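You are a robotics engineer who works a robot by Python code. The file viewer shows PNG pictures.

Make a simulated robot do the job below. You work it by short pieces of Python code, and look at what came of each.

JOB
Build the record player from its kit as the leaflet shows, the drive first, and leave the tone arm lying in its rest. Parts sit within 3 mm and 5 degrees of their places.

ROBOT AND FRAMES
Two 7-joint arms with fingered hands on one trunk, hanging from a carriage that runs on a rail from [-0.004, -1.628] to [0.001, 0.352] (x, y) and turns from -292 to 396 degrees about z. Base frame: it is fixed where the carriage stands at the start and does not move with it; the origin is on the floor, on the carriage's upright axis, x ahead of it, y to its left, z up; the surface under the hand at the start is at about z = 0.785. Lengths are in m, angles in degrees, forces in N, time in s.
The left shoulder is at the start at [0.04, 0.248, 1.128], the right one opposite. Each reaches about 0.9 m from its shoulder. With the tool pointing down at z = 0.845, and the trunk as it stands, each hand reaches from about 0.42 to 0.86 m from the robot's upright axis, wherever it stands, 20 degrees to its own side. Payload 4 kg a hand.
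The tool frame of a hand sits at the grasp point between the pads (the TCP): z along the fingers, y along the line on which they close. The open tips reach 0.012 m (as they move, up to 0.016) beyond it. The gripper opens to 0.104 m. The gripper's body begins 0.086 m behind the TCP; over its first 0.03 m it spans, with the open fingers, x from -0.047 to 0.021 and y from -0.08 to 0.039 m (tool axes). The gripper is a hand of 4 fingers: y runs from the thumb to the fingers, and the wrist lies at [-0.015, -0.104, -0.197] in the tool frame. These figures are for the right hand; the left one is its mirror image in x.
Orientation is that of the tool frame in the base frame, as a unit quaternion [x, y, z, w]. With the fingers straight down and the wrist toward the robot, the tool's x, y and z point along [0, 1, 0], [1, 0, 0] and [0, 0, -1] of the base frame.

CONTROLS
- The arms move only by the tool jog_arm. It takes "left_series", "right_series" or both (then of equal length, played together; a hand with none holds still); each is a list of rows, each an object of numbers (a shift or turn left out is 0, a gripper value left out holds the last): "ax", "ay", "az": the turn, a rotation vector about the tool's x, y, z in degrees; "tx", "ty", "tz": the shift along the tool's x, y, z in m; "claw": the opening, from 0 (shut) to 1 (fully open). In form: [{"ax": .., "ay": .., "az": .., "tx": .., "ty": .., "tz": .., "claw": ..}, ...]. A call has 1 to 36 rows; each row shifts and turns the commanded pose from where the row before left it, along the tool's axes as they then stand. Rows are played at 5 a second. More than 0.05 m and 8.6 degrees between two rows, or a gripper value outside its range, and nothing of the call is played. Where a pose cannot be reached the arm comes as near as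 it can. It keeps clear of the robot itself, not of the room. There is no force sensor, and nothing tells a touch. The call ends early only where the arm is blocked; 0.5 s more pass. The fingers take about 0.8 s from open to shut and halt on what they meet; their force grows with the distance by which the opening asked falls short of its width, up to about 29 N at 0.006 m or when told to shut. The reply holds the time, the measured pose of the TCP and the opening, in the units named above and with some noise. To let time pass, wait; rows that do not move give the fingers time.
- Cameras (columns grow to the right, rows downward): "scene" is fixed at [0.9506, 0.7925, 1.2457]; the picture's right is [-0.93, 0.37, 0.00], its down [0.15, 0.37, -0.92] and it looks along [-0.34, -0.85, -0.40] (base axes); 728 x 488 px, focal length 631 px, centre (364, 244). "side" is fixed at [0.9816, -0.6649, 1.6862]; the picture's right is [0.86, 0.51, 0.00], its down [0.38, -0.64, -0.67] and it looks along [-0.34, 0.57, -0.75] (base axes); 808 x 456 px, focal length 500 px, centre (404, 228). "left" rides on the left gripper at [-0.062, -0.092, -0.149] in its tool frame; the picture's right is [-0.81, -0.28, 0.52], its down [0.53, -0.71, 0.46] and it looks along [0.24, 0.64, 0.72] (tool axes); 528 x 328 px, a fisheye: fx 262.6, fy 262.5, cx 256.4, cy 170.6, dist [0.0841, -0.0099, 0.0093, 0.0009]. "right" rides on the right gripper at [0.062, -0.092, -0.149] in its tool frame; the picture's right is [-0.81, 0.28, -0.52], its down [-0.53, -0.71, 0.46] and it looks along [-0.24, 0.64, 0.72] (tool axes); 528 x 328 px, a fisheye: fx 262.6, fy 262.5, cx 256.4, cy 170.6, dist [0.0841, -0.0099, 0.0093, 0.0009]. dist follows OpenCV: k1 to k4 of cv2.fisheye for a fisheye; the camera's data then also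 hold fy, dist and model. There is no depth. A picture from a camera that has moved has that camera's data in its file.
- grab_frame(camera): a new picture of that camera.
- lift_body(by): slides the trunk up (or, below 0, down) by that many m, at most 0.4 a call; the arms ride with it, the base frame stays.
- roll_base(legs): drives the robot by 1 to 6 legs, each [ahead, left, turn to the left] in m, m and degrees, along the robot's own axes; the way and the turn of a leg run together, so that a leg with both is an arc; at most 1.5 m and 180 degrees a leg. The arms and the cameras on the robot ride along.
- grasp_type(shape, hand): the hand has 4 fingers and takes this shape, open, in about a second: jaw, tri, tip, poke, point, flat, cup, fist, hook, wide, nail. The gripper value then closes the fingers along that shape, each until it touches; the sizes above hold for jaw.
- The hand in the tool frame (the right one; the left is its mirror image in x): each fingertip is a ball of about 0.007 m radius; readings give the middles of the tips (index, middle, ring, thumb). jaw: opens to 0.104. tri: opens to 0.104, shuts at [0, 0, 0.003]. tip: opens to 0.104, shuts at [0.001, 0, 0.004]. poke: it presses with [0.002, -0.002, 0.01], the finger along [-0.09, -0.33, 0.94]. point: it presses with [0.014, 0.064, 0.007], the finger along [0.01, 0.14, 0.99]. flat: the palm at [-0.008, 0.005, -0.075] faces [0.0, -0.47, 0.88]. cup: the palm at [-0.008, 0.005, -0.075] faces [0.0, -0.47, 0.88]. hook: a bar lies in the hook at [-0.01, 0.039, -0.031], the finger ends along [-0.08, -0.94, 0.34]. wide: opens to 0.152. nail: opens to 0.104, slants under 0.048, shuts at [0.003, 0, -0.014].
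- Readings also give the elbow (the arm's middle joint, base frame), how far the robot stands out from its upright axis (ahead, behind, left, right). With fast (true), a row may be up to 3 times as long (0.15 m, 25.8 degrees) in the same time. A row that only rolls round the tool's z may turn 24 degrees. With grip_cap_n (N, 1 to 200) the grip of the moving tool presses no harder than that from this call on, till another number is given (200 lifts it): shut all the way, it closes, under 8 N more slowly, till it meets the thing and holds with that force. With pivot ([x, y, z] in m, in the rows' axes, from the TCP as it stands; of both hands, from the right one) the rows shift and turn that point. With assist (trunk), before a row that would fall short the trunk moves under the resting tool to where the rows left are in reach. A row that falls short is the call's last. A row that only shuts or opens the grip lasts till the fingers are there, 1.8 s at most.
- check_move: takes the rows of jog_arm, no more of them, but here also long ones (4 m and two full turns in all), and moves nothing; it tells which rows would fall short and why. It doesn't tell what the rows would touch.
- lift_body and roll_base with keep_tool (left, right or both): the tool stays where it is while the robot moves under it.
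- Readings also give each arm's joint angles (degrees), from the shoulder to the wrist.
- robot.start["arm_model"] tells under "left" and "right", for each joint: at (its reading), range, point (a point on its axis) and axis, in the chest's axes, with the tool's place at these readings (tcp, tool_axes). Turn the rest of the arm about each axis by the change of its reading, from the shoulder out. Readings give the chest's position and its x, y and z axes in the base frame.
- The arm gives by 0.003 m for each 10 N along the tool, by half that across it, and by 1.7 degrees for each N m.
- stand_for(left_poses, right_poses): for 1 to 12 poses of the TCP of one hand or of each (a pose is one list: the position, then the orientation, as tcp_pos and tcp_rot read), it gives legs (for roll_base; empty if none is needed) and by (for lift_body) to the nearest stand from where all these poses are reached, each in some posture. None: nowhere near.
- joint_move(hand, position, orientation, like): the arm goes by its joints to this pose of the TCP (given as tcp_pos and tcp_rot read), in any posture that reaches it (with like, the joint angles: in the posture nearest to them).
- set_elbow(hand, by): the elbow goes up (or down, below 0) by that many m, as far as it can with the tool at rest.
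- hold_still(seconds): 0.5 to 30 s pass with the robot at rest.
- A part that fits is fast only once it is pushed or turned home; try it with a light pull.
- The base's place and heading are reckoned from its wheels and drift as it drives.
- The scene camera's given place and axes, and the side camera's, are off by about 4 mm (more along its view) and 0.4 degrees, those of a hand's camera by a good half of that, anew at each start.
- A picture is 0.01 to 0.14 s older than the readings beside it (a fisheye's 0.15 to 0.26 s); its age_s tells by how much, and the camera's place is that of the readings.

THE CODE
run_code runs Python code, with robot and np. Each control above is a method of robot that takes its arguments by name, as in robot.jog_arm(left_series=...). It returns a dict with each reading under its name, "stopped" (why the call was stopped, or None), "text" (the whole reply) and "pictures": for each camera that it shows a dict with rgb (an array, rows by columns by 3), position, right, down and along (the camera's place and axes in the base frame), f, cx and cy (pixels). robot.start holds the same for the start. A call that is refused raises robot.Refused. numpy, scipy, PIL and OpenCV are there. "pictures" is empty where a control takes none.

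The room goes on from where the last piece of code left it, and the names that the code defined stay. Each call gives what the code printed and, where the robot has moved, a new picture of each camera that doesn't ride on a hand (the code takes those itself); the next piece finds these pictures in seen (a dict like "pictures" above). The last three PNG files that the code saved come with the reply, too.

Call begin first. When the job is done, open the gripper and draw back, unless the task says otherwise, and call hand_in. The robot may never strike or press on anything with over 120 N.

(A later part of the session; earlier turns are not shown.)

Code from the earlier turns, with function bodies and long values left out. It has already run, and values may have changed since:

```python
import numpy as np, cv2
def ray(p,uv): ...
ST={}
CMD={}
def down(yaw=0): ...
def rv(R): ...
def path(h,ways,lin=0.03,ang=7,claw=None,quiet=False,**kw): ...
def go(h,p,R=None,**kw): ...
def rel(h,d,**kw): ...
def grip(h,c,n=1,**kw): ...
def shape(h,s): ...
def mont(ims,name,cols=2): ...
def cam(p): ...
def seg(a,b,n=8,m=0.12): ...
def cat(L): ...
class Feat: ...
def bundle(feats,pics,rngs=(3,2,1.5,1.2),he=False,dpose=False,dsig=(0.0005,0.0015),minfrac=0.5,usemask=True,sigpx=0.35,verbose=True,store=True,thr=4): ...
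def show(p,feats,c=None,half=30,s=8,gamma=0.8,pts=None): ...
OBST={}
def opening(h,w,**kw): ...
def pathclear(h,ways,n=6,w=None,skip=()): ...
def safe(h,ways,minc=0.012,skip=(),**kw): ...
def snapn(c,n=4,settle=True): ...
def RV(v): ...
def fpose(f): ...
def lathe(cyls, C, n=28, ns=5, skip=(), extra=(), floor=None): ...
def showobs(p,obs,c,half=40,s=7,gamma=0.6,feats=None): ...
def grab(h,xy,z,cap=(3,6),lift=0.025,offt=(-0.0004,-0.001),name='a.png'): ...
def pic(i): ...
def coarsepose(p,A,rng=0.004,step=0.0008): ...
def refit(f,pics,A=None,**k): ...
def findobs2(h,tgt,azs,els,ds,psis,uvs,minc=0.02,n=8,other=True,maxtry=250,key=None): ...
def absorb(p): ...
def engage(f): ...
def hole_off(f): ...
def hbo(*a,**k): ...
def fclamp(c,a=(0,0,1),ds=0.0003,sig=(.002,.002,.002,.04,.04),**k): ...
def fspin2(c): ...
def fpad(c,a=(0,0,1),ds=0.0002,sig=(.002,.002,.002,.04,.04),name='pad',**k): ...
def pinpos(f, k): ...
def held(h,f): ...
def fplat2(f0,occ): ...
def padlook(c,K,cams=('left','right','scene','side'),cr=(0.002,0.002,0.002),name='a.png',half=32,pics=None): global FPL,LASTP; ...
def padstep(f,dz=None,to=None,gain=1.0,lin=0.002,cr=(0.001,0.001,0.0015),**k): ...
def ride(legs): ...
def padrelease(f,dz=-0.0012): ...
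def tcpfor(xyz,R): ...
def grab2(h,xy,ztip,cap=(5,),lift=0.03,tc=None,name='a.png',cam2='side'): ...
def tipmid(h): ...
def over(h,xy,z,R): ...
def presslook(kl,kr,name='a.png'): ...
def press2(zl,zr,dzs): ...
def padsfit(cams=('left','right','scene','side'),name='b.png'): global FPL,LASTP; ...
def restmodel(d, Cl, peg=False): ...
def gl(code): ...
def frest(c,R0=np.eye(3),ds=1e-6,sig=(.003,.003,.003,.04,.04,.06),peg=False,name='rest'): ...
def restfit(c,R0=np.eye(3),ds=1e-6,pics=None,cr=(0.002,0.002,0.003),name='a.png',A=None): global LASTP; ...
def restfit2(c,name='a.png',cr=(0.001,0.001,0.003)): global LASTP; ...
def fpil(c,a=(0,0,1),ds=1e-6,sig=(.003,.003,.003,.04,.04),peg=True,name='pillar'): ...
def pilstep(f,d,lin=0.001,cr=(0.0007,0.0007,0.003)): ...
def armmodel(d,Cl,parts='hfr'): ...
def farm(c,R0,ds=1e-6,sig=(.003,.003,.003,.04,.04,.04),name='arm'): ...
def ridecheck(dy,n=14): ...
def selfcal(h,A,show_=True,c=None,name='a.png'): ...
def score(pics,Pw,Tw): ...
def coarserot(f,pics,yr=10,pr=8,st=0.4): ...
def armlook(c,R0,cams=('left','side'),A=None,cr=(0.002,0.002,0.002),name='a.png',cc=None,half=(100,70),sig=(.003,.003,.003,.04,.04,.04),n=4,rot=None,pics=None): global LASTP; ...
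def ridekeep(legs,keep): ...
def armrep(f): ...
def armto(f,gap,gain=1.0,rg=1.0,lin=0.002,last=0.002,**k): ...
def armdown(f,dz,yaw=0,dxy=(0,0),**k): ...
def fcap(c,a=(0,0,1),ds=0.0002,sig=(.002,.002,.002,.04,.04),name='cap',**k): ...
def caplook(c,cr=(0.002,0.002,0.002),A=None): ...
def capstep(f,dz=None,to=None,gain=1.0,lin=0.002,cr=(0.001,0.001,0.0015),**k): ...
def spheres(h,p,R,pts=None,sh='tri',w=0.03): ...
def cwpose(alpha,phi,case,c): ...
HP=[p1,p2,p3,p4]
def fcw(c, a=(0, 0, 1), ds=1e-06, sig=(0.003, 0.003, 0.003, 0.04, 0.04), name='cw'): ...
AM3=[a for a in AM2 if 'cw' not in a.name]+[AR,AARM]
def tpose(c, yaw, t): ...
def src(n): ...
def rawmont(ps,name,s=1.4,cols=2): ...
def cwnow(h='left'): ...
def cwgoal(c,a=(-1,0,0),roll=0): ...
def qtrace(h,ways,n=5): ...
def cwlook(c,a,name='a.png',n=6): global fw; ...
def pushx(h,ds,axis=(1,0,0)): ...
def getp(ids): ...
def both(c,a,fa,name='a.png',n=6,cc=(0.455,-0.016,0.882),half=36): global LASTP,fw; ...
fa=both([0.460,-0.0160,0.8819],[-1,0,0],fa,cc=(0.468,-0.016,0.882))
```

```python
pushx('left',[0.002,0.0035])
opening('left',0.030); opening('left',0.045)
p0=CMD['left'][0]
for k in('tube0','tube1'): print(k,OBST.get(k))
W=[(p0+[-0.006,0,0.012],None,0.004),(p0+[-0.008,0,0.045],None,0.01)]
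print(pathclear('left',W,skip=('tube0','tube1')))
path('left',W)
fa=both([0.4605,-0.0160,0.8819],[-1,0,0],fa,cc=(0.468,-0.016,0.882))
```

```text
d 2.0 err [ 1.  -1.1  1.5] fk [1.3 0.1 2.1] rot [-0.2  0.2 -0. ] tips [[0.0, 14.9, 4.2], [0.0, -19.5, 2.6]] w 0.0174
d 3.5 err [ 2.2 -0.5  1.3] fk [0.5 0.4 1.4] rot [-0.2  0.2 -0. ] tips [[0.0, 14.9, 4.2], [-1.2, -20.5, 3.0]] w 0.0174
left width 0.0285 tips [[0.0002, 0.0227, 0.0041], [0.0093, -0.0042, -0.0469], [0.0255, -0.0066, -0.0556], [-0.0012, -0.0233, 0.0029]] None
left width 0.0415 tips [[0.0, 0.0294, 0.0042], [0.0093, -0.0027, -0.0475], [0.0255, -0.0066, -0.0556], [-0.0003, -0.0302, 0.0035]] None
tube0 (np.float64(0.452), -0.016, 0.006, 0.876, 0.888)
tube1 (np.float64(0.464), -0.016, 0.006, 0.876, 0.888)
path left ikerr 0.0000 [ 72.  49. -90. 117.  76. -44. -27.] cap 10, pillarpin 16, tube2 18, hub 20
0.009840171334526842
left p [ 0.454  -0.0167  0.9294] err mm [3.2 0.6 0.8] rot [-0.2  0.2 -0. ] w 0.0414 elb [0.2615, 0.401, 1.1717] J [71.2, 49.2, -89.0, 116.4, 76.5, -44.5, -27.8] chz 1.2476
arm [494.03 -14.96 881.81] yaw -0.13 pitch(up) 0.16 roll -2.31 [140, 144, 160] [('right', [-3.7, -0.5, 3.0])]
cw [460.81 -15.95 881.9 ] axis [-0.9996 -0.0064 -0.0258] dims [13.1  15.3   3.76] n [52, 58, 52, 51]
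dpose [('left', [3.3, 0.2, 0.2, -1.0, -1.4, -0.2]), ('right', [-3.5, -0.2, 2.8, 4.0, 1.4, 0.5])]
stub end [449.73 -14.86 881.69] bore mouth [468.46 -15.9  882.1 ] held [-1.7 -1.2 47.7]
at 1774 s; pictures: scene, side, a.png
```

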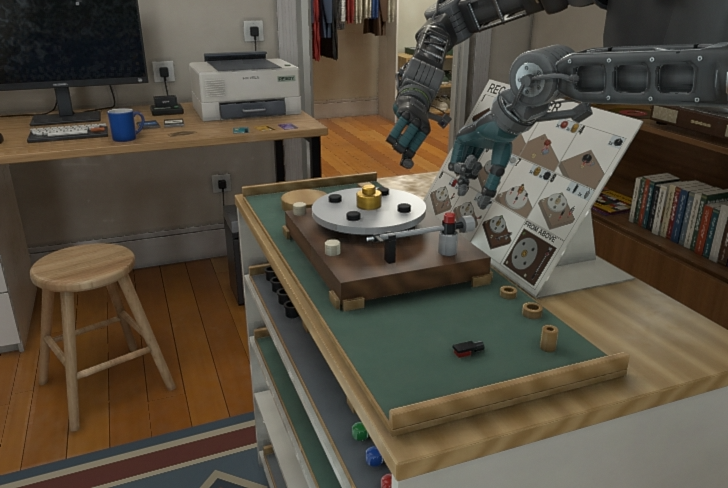

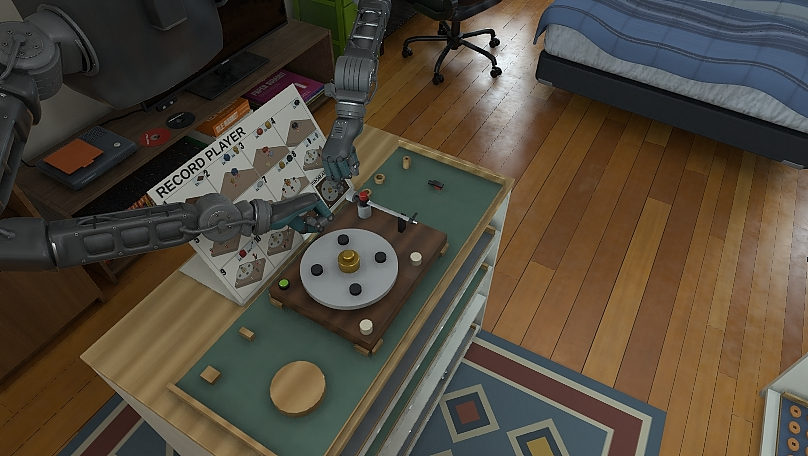

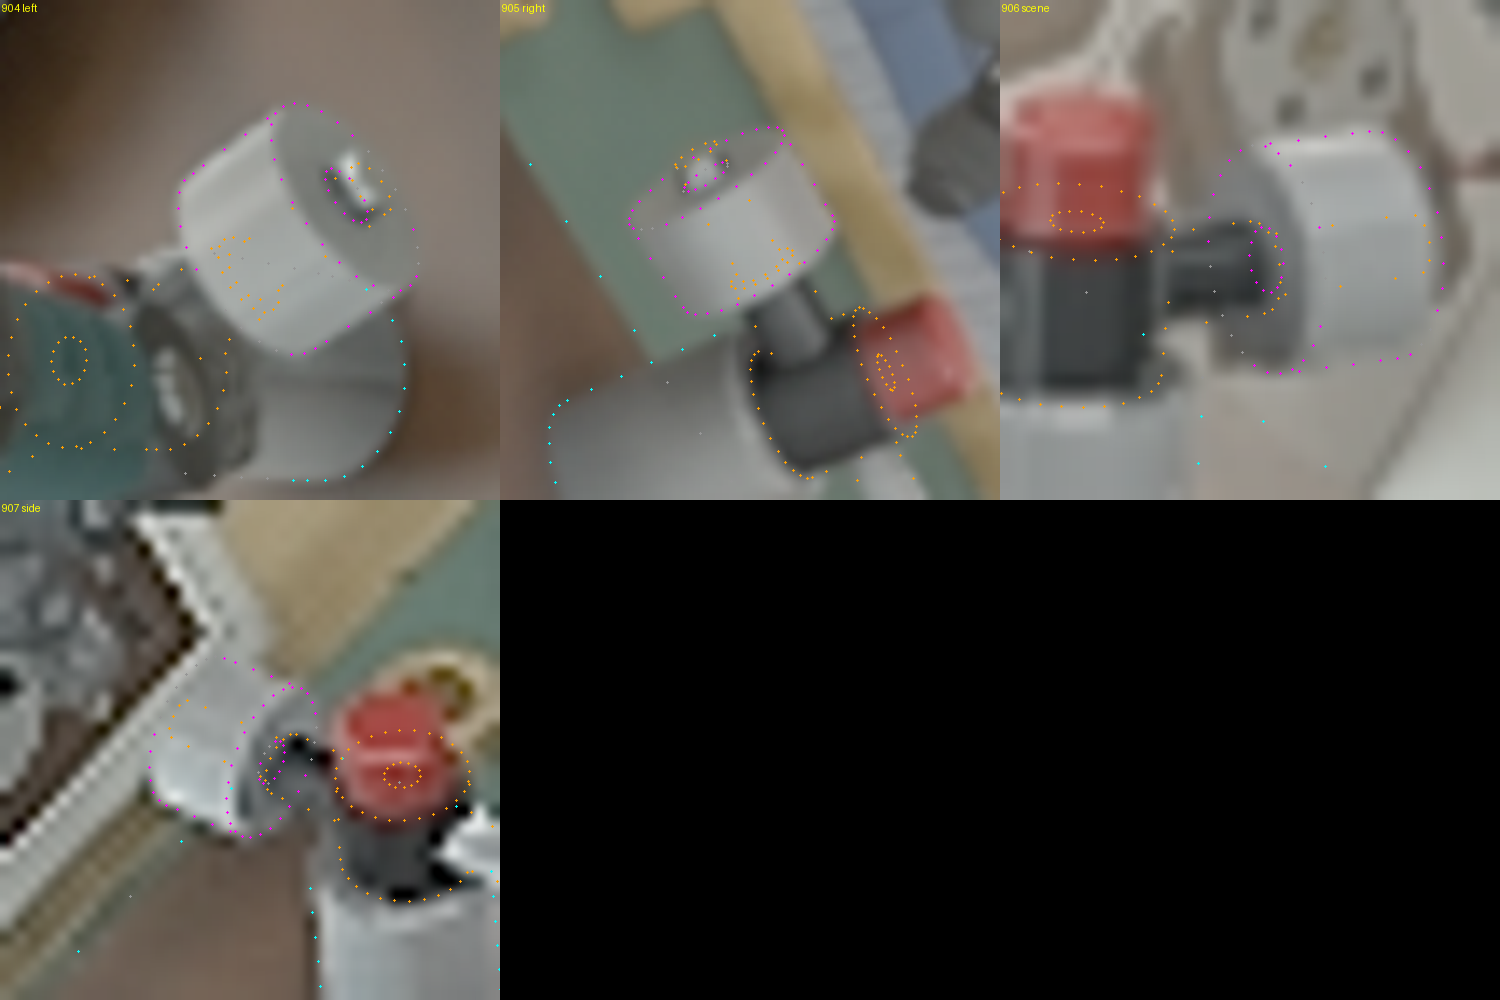

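```python
OBST['cwon']=(0.461,-0.016,0.015,0.868,0.896)
FARM2=fa
p0=CMD['left'][0]
W=[(p0+[0.02,0.06,0.02],None),([0.56,0.17,0.90],down(-90)),([0.585,0.175,0.845],down(-90))]
safe('left',W,minc=0.012,lin=0.02,ang=6)
ph=snapn('left',6); coarsepose(ph,AM3); bundle(AM3,[ph],rngs=(3,2,1.5),dpose=True,minfrac=0.1,thr=2.5,verbose=False); print(ph.get('dpose'))
HQ=[ph]
hc=np.array([0.573,0.193,0.803])
mont([show(ph,[],c=hc,half=50,s=7,gamma=0.5)]+[show(p,[],c=hc,half=(50 if p['cam']=='left' else 22),s=(7 if p['cam']=='left' else 16),gamma=0.5) for p in HP],'a.png',4)
```

```text
path left ikerr 0.0000 [ 65.  43. -81.  63. 116. -65. -83.] cwon 25, head 27, head2 29, cap 32
left p [0.5884 0.1749 0.8455] err mm [ 3.4 -0.1  0.5] rot [-0.3 -0.  -0. ] w 0.0414 elb [0.2772, 0.3715, 1.1403] J [65.3, 42.4, -81.2, 62.8, 116.0, -65.5, -83.3] chz 1.2478
[ 0.0028  0.0002  0.0013 -0.0031 -0.0041 -0.0022]
at 1778 s; pictures: scene, side
```

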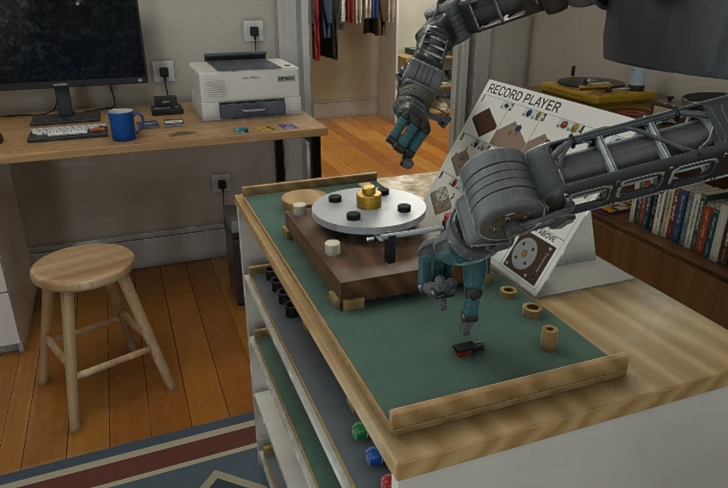

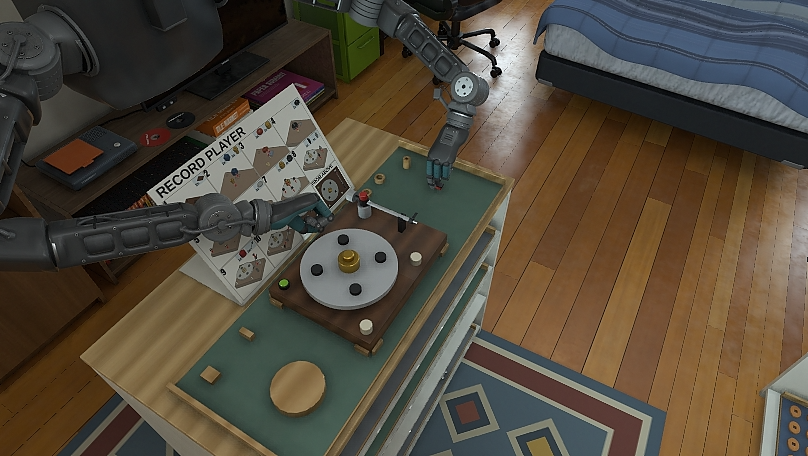

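```python
print([(p['id'],p['cam']) for p in HP])
mont([show(ph,[],c=hc,half=40,s=6,gamma=0.45)]+[show(p,[],c=hc,half=(40 if p['cam']=='left' else 20),s=(6 if p['cam']=='left' else 12),gamma=0.45) for p in HP],'b.png',4)
```

```text
[(808, 'left'), (809, 'left'), (810, 'left'), (811, 'left')]
at 1778 s; pictures: b.png
```

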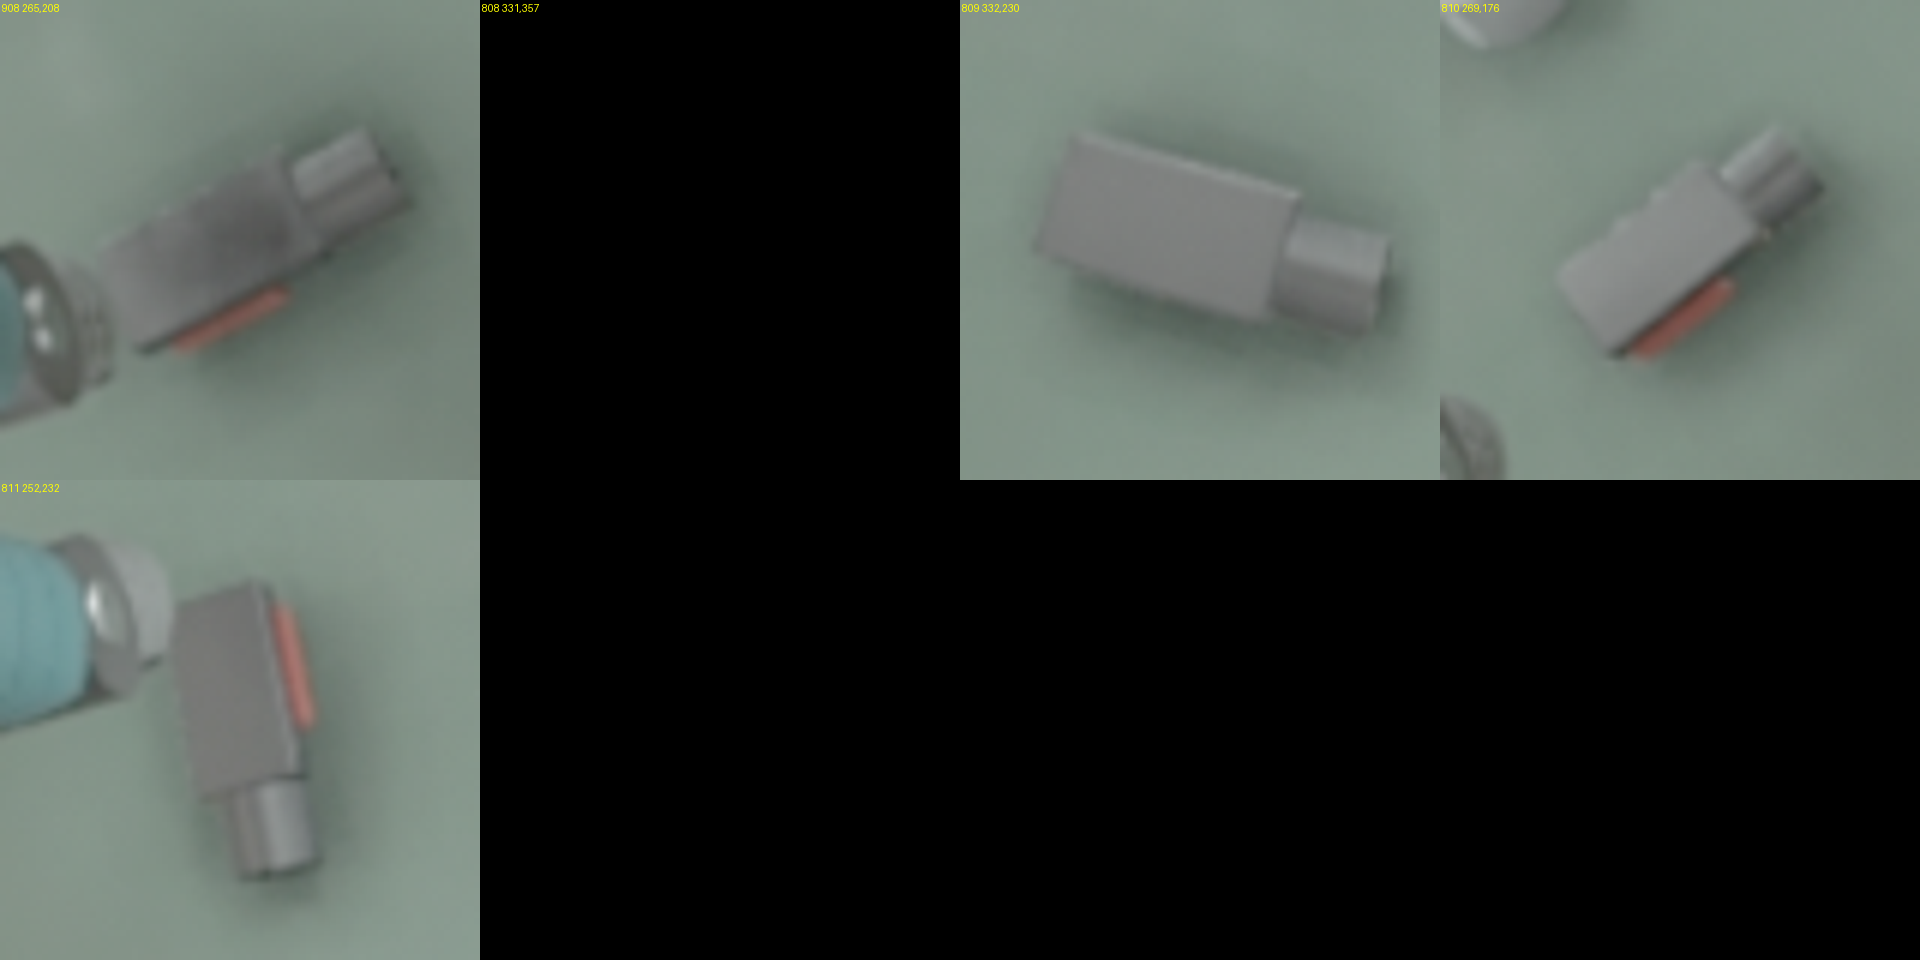

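```python
ps_=snapn('scene',8)
mont([show(ps_,[],c=hc,half=22,s=14,gamma=0.45),show(pic(813),[],c=hc,half=16,s=19,gamma=0.45)],'a.png',2)
OBST.pop('head',None); OBST.pop('head2',None); OBST['head']=(0.583,0.193,0.011,0.79,0.807); OBST['head2']=(0.563,0.193,0.011,0.79,0.807)
LA=findobs2('left',hc,[150,165,180,195],[25,32,40],[0.15,0.18,0.21],[-60,-40,-20,0,20,40,60],[(200,90),(260,80),(130,110),(130,200),(200,280)],minc=0.02,n=8,maxtry=400)
LB=findobs2('left',hc,[90,105,120],[15,20,27],[0.15,0.18,0.21],[-60,-40,-20,0,20,40,60],[(200,90),(260,80),(130,110),(130,200),(200,280)],minc=0.02,n=8,maxtry=400)
```

```text
421
0 (150, 25, 0.15, (313, 280), 0) [0.6012 0.148  0.836 ] [  26.   47.  -44.   78.  136.  -38. -126.] head2 28, head 28, tube 29
1 (150, 25, 0.15, (313, 280), 20) [0.5893 0.137  0.8256] [  32.   51.  -54.   84.  127.  -33. -131.] head2 24, head 28, mat 28
2 (165, 25, 0.15, (313, 280), 20) [0.6032 0.1431 0.8256] [  34.   53.  -61.   90.  114.  -13. -110.] tube 22, head2 24, head 27
3 (165, 25, 0.15, (313, 280), 0) [0.6119 0.1568 0.836 ] [  19.   47.  -39.   86.  126.  -20. -114.] tube 21, head2 28, head 28
4 (150, 25, 0.15, (313, 280), -20) [0.6125 0.1628 0.841 ] [  22.   43.  -36.   72.  144.  -41. -119.] head 28, head2 28, tube 29
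5 (195, 25, 0.15, (313, 280), 20) [0.6241 0.1649 0.8256] [  5.  17. -11.  96.  22. -32. -55.] head2 25, head 26, mat 28
6 (150, 25, 0.15, (383, 200), 60) [0.6318 0.1992 0.8682] [  11.   41.  -22.   86.  123.  -23. -128.] tube 29, rail 31, mat 44
7 (165, 25, 0.15, (313, 280), -20) [0.619  0.1741 0.841 ] [  11.   39.  -24.   82.  132.  -24. -111.] tube 20, head2 27, head 28
267
0 (105, 15, 0.15, (313, 90), 60) [0.6649 0.1981 0.8349] [  37.   39.  -44.   54.  136.  -54. -158.] rail 23, table 30, mat 31
1 (105, 15, 0.15, (383, 110), 60) [0.6686 0.2025 0.858 ] [  40.   34.  -41.   41.  146.  -67. -152.] rail 22, table 29, mat 34
2 (105, 15, 0.15, (313, 280), 0) [0.5594 0.1474 0.8436] [  52.   26.  -59.   23.  139. -103. -156.] rail 22, head2 26, head 28
3 (105, 15, 0.15, (383, 200), 60) [0.6158 0.1674 0.8755] [  45.   32.  -47.   35.  147.  -88. -158.] rail 23, table 28, mat 34
4 (120, 15, 0.18, (313, 280), -20) [0.574  0.1786 0.8567] [  42.   36.  -49.   38.  151.  -88. -134.] rail 36, table 36, head2 42
5 (120, 15, 0.18, (313, 280), 0) [0.5572 0.1706 0.8514] [  39.   43.  -52.   53.  147.  -81. -148.] rail 36, table 37, head2 40
6 (120, 15, 0.18, (313, 90), 60) [0.646  0.2468 0.8427] [  22.   46.  -32.   72.  132.  -38. -149.] rail 27, table 38, mat 39
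7 (105, 15, 0.18, (313, 90), 60) [0.6574 0.226  0.8427] [  37.   42.  -44.   54.  138.  -57. -158.] rail 29, mat 39, head 42
at 1778 s; pictures: a.png
```

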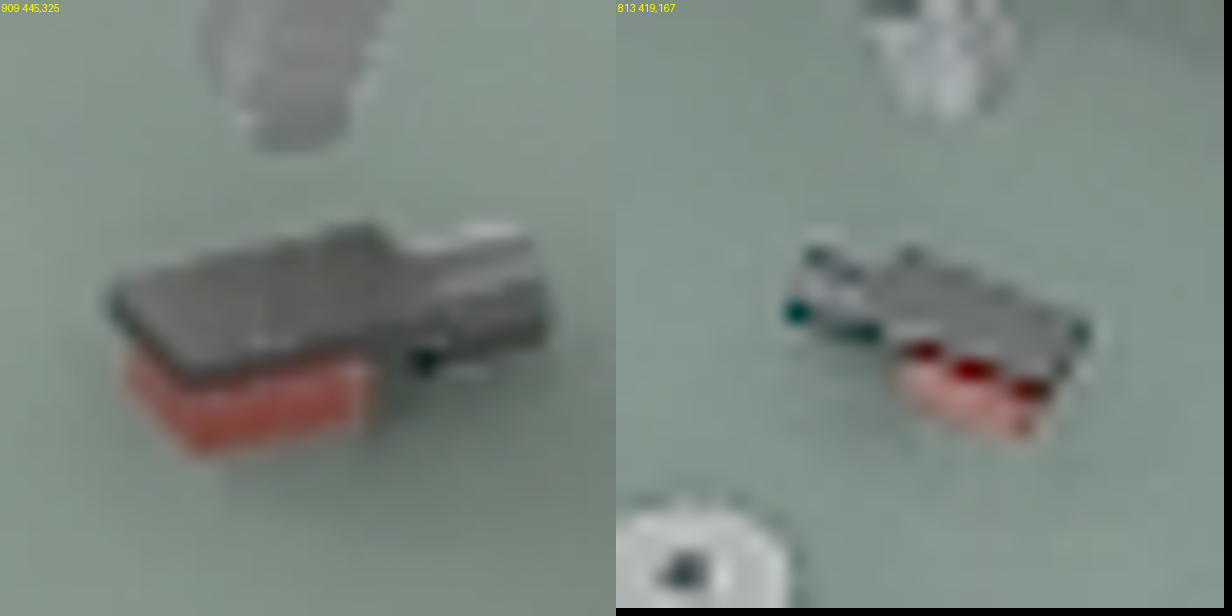

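```python
def viewat(h,p,R,lift=0.02,minc=0.012,A=None):
    p0,R0=CMD[h]; zt=max(p0[2],p[2])+lift
    safe(h,[(np.r_[p0[:2],zt],None),(np.r_[p[:2],zt],R),(p,R)],minc=minc,lin=0.02,ang=6)
    q=snapn(h,8); A=A or AM3; coarsepose(q,A); ob=bundle(A,[q],rngs=(3,2,1.5),dpose=True,minfrac=0.1,thr=2.5,verbose=False); print(q.get('dpose'),[(o[1].name,int(o[4].sum())) for o in ob]); return q
q1=viewat('left',LB[4][0]+[0,0,0.003],LB[4][1])
q2=viewat('left',LA[4][0]+[0,0,0.005],LA[4][1])
HQ+=[q1,q2]
mont([show(p,[],c=hc,half=45,s=8,gamma=0.45) for p in(q1,q2)],'a.png',2)
```

```text
path left ikerr 0.0000 [  43.   37.  -54.   39.  155.  -87. -135.] head 22, head2 23, mat 33, rail 37
left p [0.5753 0.178  0.8599] err mm [ 1.3 -0.6  0.2] rot [-0.3  0.1 -0.2] w 0.0414 elb [0.2334, 0.334, 1.0425] J [38.9, 32.7, -36.9, 37.9, 140.4, -90.2, -130.8] chz 1.2475
[ 0.002  -0.0001  0.0011  0.0015  0.0024 -0.0042] [('Aplinth', 65), ('Aring', 35), ('Atube', 45), ('Arest', 48), ('Aarm', 149)]
path left ikerr 0.0000 [  21.   42.  -33.   73.  140.  -41. -116.] head 13, head2 21, mat 22, table 32
left p [0.6155 0.1624 0.8467] err mm [ 3.  -0.4  0.7] rot [ 0.1  0.1 -0.1] w 0.0414 elb [0.1539, 0.3761, 1.0194] J [21.1, 41.0, -31.7, 72.3, 137.9, -41.9, -115.5] chz 1.2476
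[ 0.0019  0.0005  0.0007  0.0045  0.0028 -0.0022] [('Aplinth', 46), ('Atube', 17), ('Arest', 47), ('Aarm', 129)]
at 1784 s; pictures: scene, side, a.png
```

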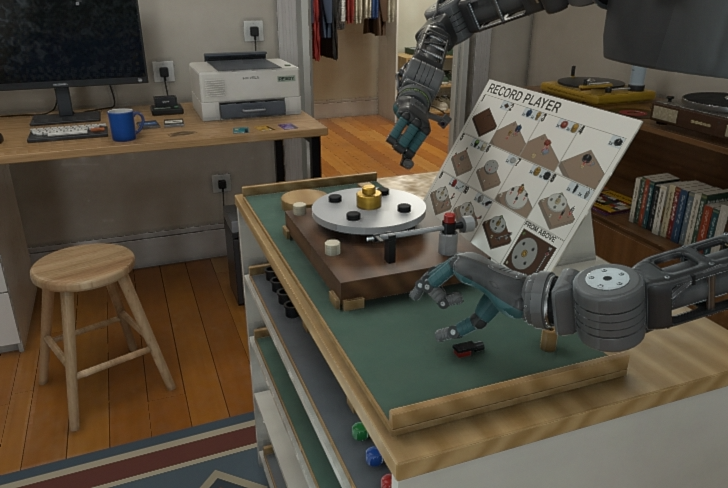

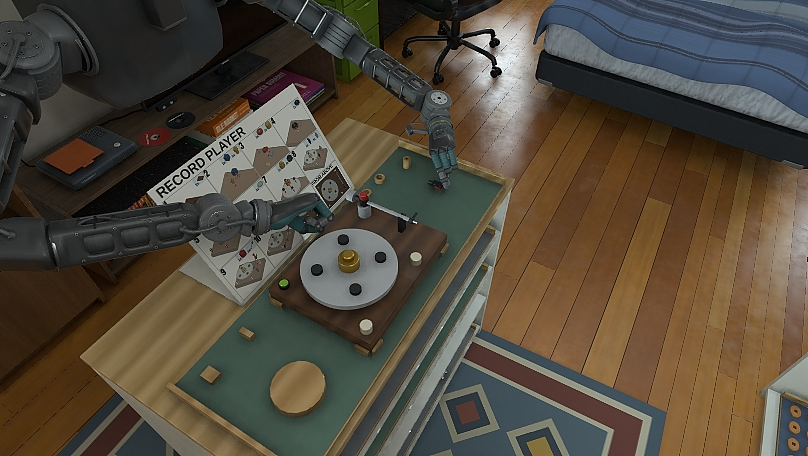

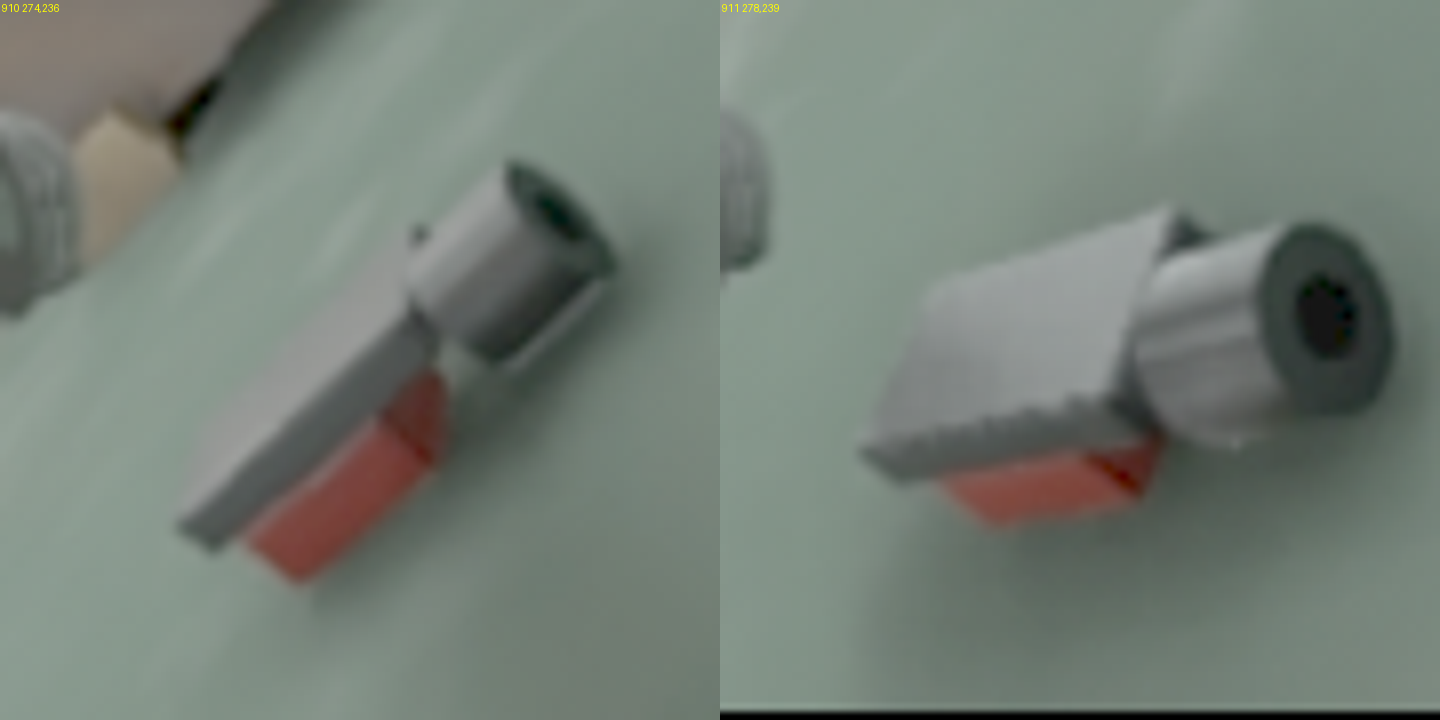

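```python
def tri2(L):
    A=np.zeros((3,3)); b=np.zeros(3)
    for p,uv in L:
        q=cam(p); d=ray(q,np.array(uv,float)); d=d/np.linalg.norm(d); M=np.eye(3)-np.outer(d,d); A+=M; b+=M@q['position']
    return np.linalg.solve(A,b)
u1=lambda X,Y:(274+X/8-.5,236+Y/8-.5); u2=lambda X,Y:(278+(X-720)/8-.5,239+Y/8-.5)
for nm,a,b in[('mouth',(556,215),(1327,318)),('plate front top +y',(177,527),(860,452)),('plate front bot +y',(213,552),(897,485)),('plate rear top +y',(408,312),(1108,398)),('plate rear top -y',(415,228),(1170,205)),('cart front bot',(302,585),(997,528)),('cart rear bot',(437,468),(1140,498))]:
    print(nm,np.round(tri2([(q1,u1(*a)),(q2,u2(*b))])*1000,1))
```

```text
mouth [552.  192.6 801.3]
plate front top +y [592.3 199.2 806.3]
plate front bot +y [591.5 199.9 802.9]
plate rear top +y [563.  199.8 806.7]
plate rear top -y [564.6 184.1 806.5]
cart front bot [589.3 199.  795.1]
cart rear bot [573.  198.7 795.1]
at 1784 s; pictures: none, as the robot has not moved
```

```python
HD0=[0.006,0.012,0.0023,0.040,0.008,0.0015,0.0055,0.021,0.0375,0.006,-0.0065]
def boxedges(lo,hi,n=(7,4,2)):
    L=[]
    for ax in range(3):
        a,b=[(1,2),(0,2),(0,1)][ax]
        for va in(lo[a],hi[a]):
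            for vb in(lo[b],hi[b]):
                p0=np.zeros(3); p0[a]=va; p0[b]=vb; p1=p0.copy(); p0[ax]=lo[ax]; p1[ax]=hi[ax]; L.append(seg(p0,p1,n[ax],0.15 if n[ax]>2 else 0.35))
    return L
def headmodel(d,C):
    r,Ls,rh,x1,hw,z0,z1,c0,c1,cw_,cz=d
    M=np.array([[0,0,1],[1,0,0],[0,1,0.]])  # lathe axes -> local
    Pl,Tl=lathe([(r,0,Ls)],M.T@C,n=18,ns=4,extra=[(rh,0)]); Pl=Pl@M.T; Tl=Tl@M.T
    B=[(np.array([Ls,-hw,z0]),np.array([x1,hw,z1])),(np.array([c0,-cw_,cz]),np.array([c1,cw_,z0]))]
    Pb,Tb=cat(boxedges(*B[0])+boxedges(*B[1],n=(5,3,2)))
    Pp=np.r_[Pl,Pb]; T=np.r_[Tl,Tb]; dd=C-Pp; dd/=np.linalg.norm(dd,axis=1,keepdims=True)
    ts=np.r_[np.arange(0.0006,0.006,0.0006),np.arange(0.006,0.045,0.001)]; X=Pp[:,None]+ts[None,:,None]*dd[:,None]
    hid=((np.hypot(X[...,1],X[...,2])<r-0.00015)&(X[...,0]>0.00005)&(X[...,0]<Ls)).any(1)
    for lo,hi in B: hid|=((X>lo+0.00005)&(X<hi-0.00005)).all(2).any(1)
    T[hid]=0; return Pp,T
HD=list(HD0)
def fhead(c,R0,ds=0,sig=(.003,.003,.003,.05,.05,.05),name='head'):
    def fn(x,C):
        R=RV(x[3:6])@R0; Pl,Tl=headmodel(x[6:] if len(x)>6 else HD,R.T@(C-x[:3])); return x[:3]+Pl@R.T,Tl@R.T
    f=Feat(name,np.r_[c,0,0,0,HD if ds else []],fn,sig=np.r_[sig,np.ones(len(HD))*ds if ds else []]); f.R0=R0; return f
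PH=HQ+HP[1:]+[ps_,pic(813)]
for p in HP[1:]:
    coarsepose(p,AM3); bundle(AM3,[p],rngs=(3,2,1.5),dpose=True,minfrac=0.1,thr=2.5,verbose=False)
fh=fhead([0.552,0.1924,0.8014],np.eye(3),ds=0.001)
obs=bundle([fh]+AM3,PH,rngs=(3,2,1.5,1.2),dpose=True,minfrac=0.08,thr=2.5,verbose=False)
print(np.round(fh.x[:3]*1000,2),np.degrees(fh.x[3:6]),np.round(fh.x[6:]*1000,2))
print([(p['id'],np.round(p['dpose']*1000,1).tolist()) for p in PH if 'dpose' in p])
mont([showobs(p,obs,hc,(40 if p['cam']=='left' else 20),(6 if p['cam']=='left' else 12),gamma=0.45,feats=[fh]) for p in PH],'a.png',4)
```

```text
[552.14 192.61 801.05] [ 0.0156 -0.432  -0.4264] [ 5.96 11.4   2.67 39.58  7.81  1.4   5.69 20.27 37.27  7.11 -5.93]
[(908, [2.7, 0.1, 1.1, -4.0, -3.6, -1.9]), (910, [2.0, -0.2, 1.0, 1.5, 2.5, -4.0]), (911, [1.8, 0.8, 0.8, 5.2, 3.5, -1.8]), (809, [-0.5, 0.3, -0.2, -0.4, 2.0, -0.4]), (810, [1.0, -0.2, 1.1, 4.2, -1.8, 1.6]), (811, [-0.5, 0.3, 0.2, -1.7, -1.7, 1.5])]
at 1784 s; pictures: a.png
```

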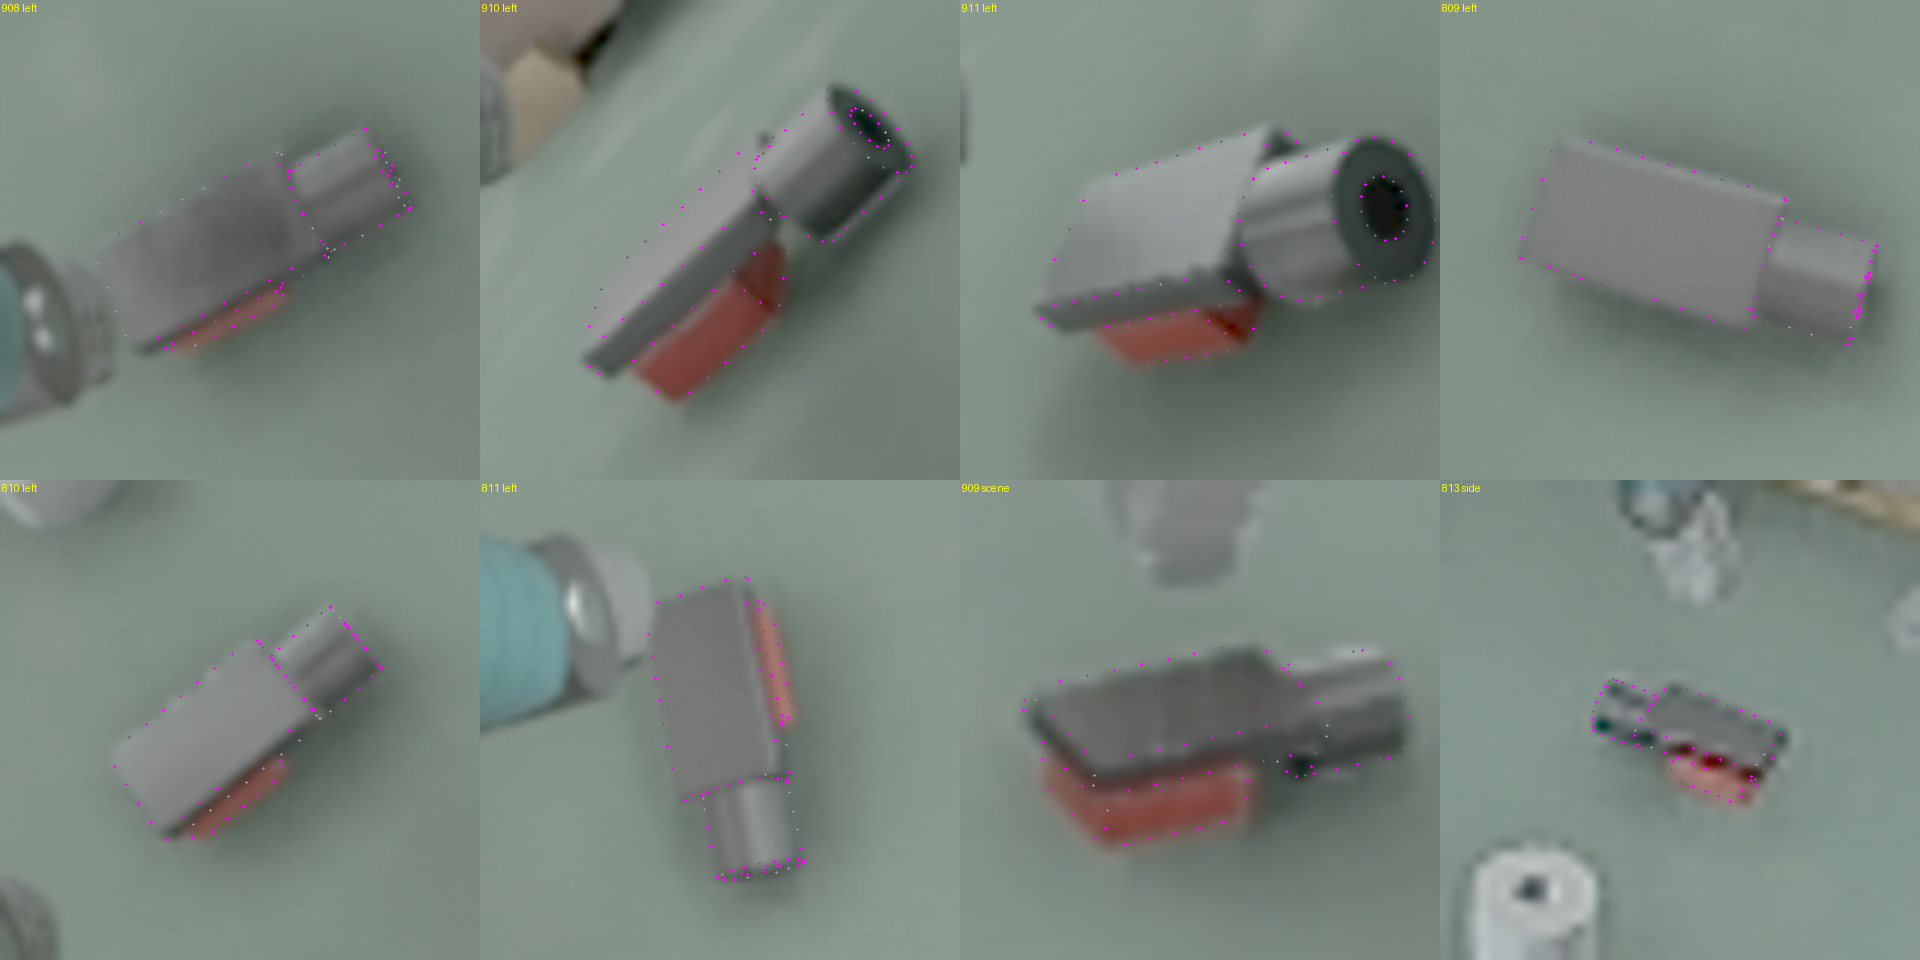

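```python
HD=list(fh.x[6:]); FH0=fhead(*fpose(fh)); 
hm,hR=fpose(fh); gp=hm+hR@np.array([0.0262,0,0.00355]); print(gp)
p0,R0=CMD['left']; Rg=down(-90.4)
safe('left',[(p0+[0,0,0.04],None),([gp[0],gp[1],0.89],Rg)],minc=0.012,lin=0.02,ang=6)
shape('left','tri'); opening('left',0.05); opening('left',0.030)
go('left',[gp[0],gp[1],0.828],lin=0.015)
q=selfcal('left',AM3,c=hc,name='b.png')
f=fhead(hm,hR); refit(f,[q,snapn('scene',4)],A=AM3,c=hc,half=50)
print(ST['left_fingertips'])
```

```text
[0.5783 0.1924 0.8048]
path left ikerr 0.0000 [ 57.  45. -62.  70. 104. -75. -77.] head 20, head2 26, mat 29, tube 38
left p [0.5807 0.1919 0.8912] err mm [ 2.4 -0.5  1.2] rot [-0.1 -0.1  0.3] w 0.0414 elb [0.2537, 0.3822, 1.1314] J [58.5, 45.3, -63.7, 68.8, 105.3, -74.3, -77.9] chz 1.2484
left tri 0.0938 [[-0.0073, 0.0544, 0.0042], [0.0096, 0.052, 0.0039], [0.0254, -0.0069, -0.0564], [0.0004, -0.0592, 0.0023]] None
left width 0.0501 tips [[-0.0088, 0.0313, 0.0036], [0.0093, 0.032, 0.0048], [0.0254, -0.0069, -0.0564], [0.0003, -0.033, 0.0029]] None
left width 0.032 tips [[-0.0092, 0.0216, 0.0043], [0.0091, 0.0231, 0.0042], [0.025, -0.0061, -0.0551], [-0.0005, -0.0231, 0.0029]] None
left p [0.5797 0.1914 0.8291] err mm [ 1.4 -1.   1.1] rot [-0.3 -0.2  0.3] w 0.032 elb [0.2574, 0.3687, 1.1063] J [54.2, 41.3, -63.6, 61.7, 104.2, -71.2, -84.1] chz 1.2485
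left dpose [ 2.4  0.4  1.8 -2.  -5.8  3.2] [('Aplinth', 33), ('Aring', 48), ('Atube', 45), ('Arest', 61), ('Aarm', 109)]
head [552.05 193.03 801.76] rot [ 1.61  1.77 -0.46] n [67, 50]
dpose [('left', [2.4, 0.3, 1.6, -2.7, -4.3, 3.0])]
[[-0.0092, 0.0216, 0.0043], [0.0091, 0.0231, 0.0042], [0.025, -0.0061, -0.0551], [-0.0005, -0.0231, 0.0029]]
at 1795 s; pictures: scene, side, b.png, a.png
```

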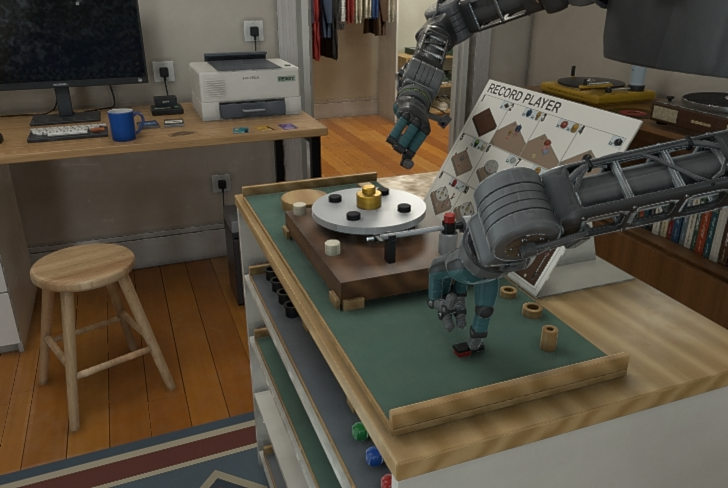

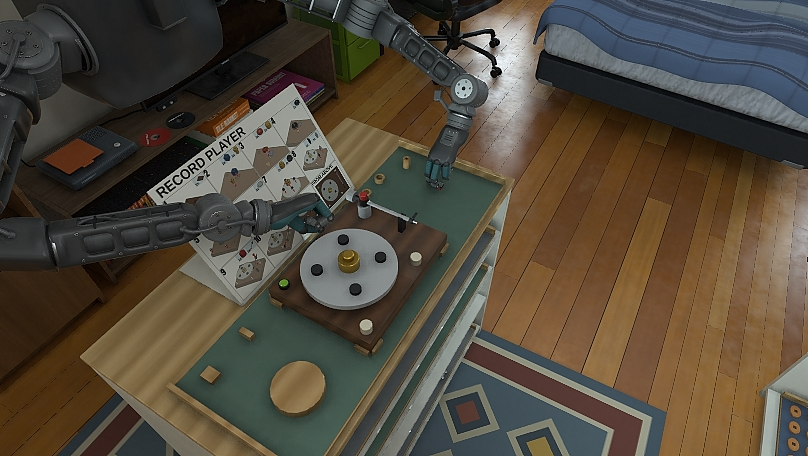

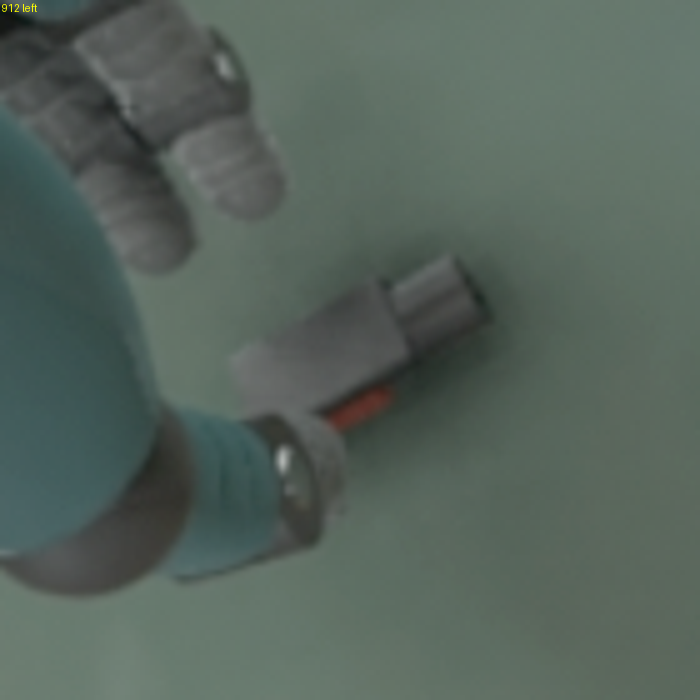

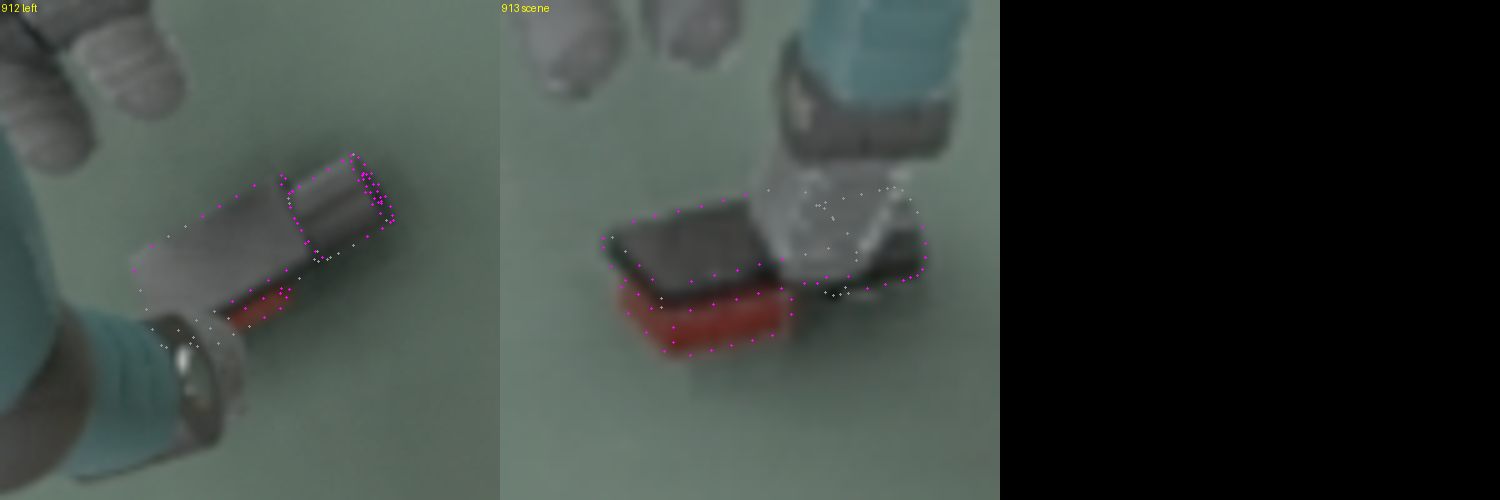

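```python
absorb(q); go('left',[gp[0],gp[1],0.826],Rg,lin=0.003); opening('left',0.026)
grab('left',gp[:2],0.8082,cap=(3,7),lift=0.025,offt=(-0.0002,-0.0007),name='b.png')
def headlook(c,R,cams=('left','scene','side'),A=None,name='a.png',cr=(0.002,0.002,0.002),half=45,cc=None,n=6,sig=(.003,.003,.003,.05,.05,.05),extra=()):
    A=A or AM3; P=[snapn(cm,n,settle=(i==0)) for i,cm in enumerate(cams)]
    for p in P:
        if p['cam'] in('left','right'): coarsepose(p,A)
    f=fhead(c,R,sig=sig); refit(f,P,A=A,c=(np.asarray(c)+R[:,0]*0.015) if cc is None else cc,half=half,cr=cr,name=name,gamma=0.5,extra=extra)
    t,Rr=fpose(f); print('head mouth',np.round(t*1000,2),'rot',np.round(rv(Rr),2),'| held',np.round(CMD['left'][1].T@(t-CMD['left'][0])*1000,1)); return f
fh=headlook(hm+[0,0,0.025],hR)
```

```text
left p [0.5784 0.1921 0.8258] err mm [ 0.1 -0.3 -0.2] rot [-0.1  0.3 -0.3] w 0.032 elb [0.2595, 0.3626, 1.1025] J [54.1, 40.9, -63.8, 61.1, 104.0, -71.6, -84.5] chz 1.2485
left width 0.0279 tips [[-0.009, 0.0215, 0.0042], [0.0084, 0.0194, 0.0034], [0.0245, -0.0063, -0.0563], [0.0003, -0.0206, 0.0029]] None
left p [0.5768 0.1925 0.8067] err mm [-1.7  0.8 -1.5] rot [-0.1  0.3 -0.3] w 0.0284 elb [0.2612, 0.3651, 1.1018] J [54.5, 40.1, -66.2, 59.0, 105.7, -70.1, -86.3] chz 1.2464
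left width 0.0133 tips [[-0.0077, 0.0132, 0.0037], [0.009, 0.0133, 0.0046], [0.0249, -0.0065, -0.0594], [0.0004, -0.0142, 0.0039]] None
left width 0.0137 tips [[-0.0092, 0.0129, 0.0043], [0.008, 0.0126, 0.0038], [0.0255, -0.0046, -0.064], [-0.0001, -0.014, 0.0036]] None
left p [0.5789 0.1922 0.8316] err mm [ 0.4  0.5 -1.6] rot [-0.1  0.3 -0.3] w 0.0136 elb [0.2614, 0.3691, 1.1109] J [55.6, 41.9, -65.5, 62.5, 105.3, -71.4, -83.5] chz 1.2464
0.0136 [[-0.0092, 0.0129, 0.0043], [0.008, 0.0126, 0.0038], [0.0253, -0.0044, -0.0657], [-0.0001, -0.014, 0.0036]]
coarse [-0.7 -1.4 -0.7]
head [551.9  190.97 824.71] rot [ 3.68 -1.35  0.16] n [58, 25]
dpose [('left', [0.1, -0.2, 0.0, 1.9, 2.1, -5.3])]
head mouth [551.9  190.97 824.71] rot [ 3.71 -1.77 -0.28] | held [-26.6   0.9   8.5]
at 1804 s; pictures: scene, side, b.png, a.png
```

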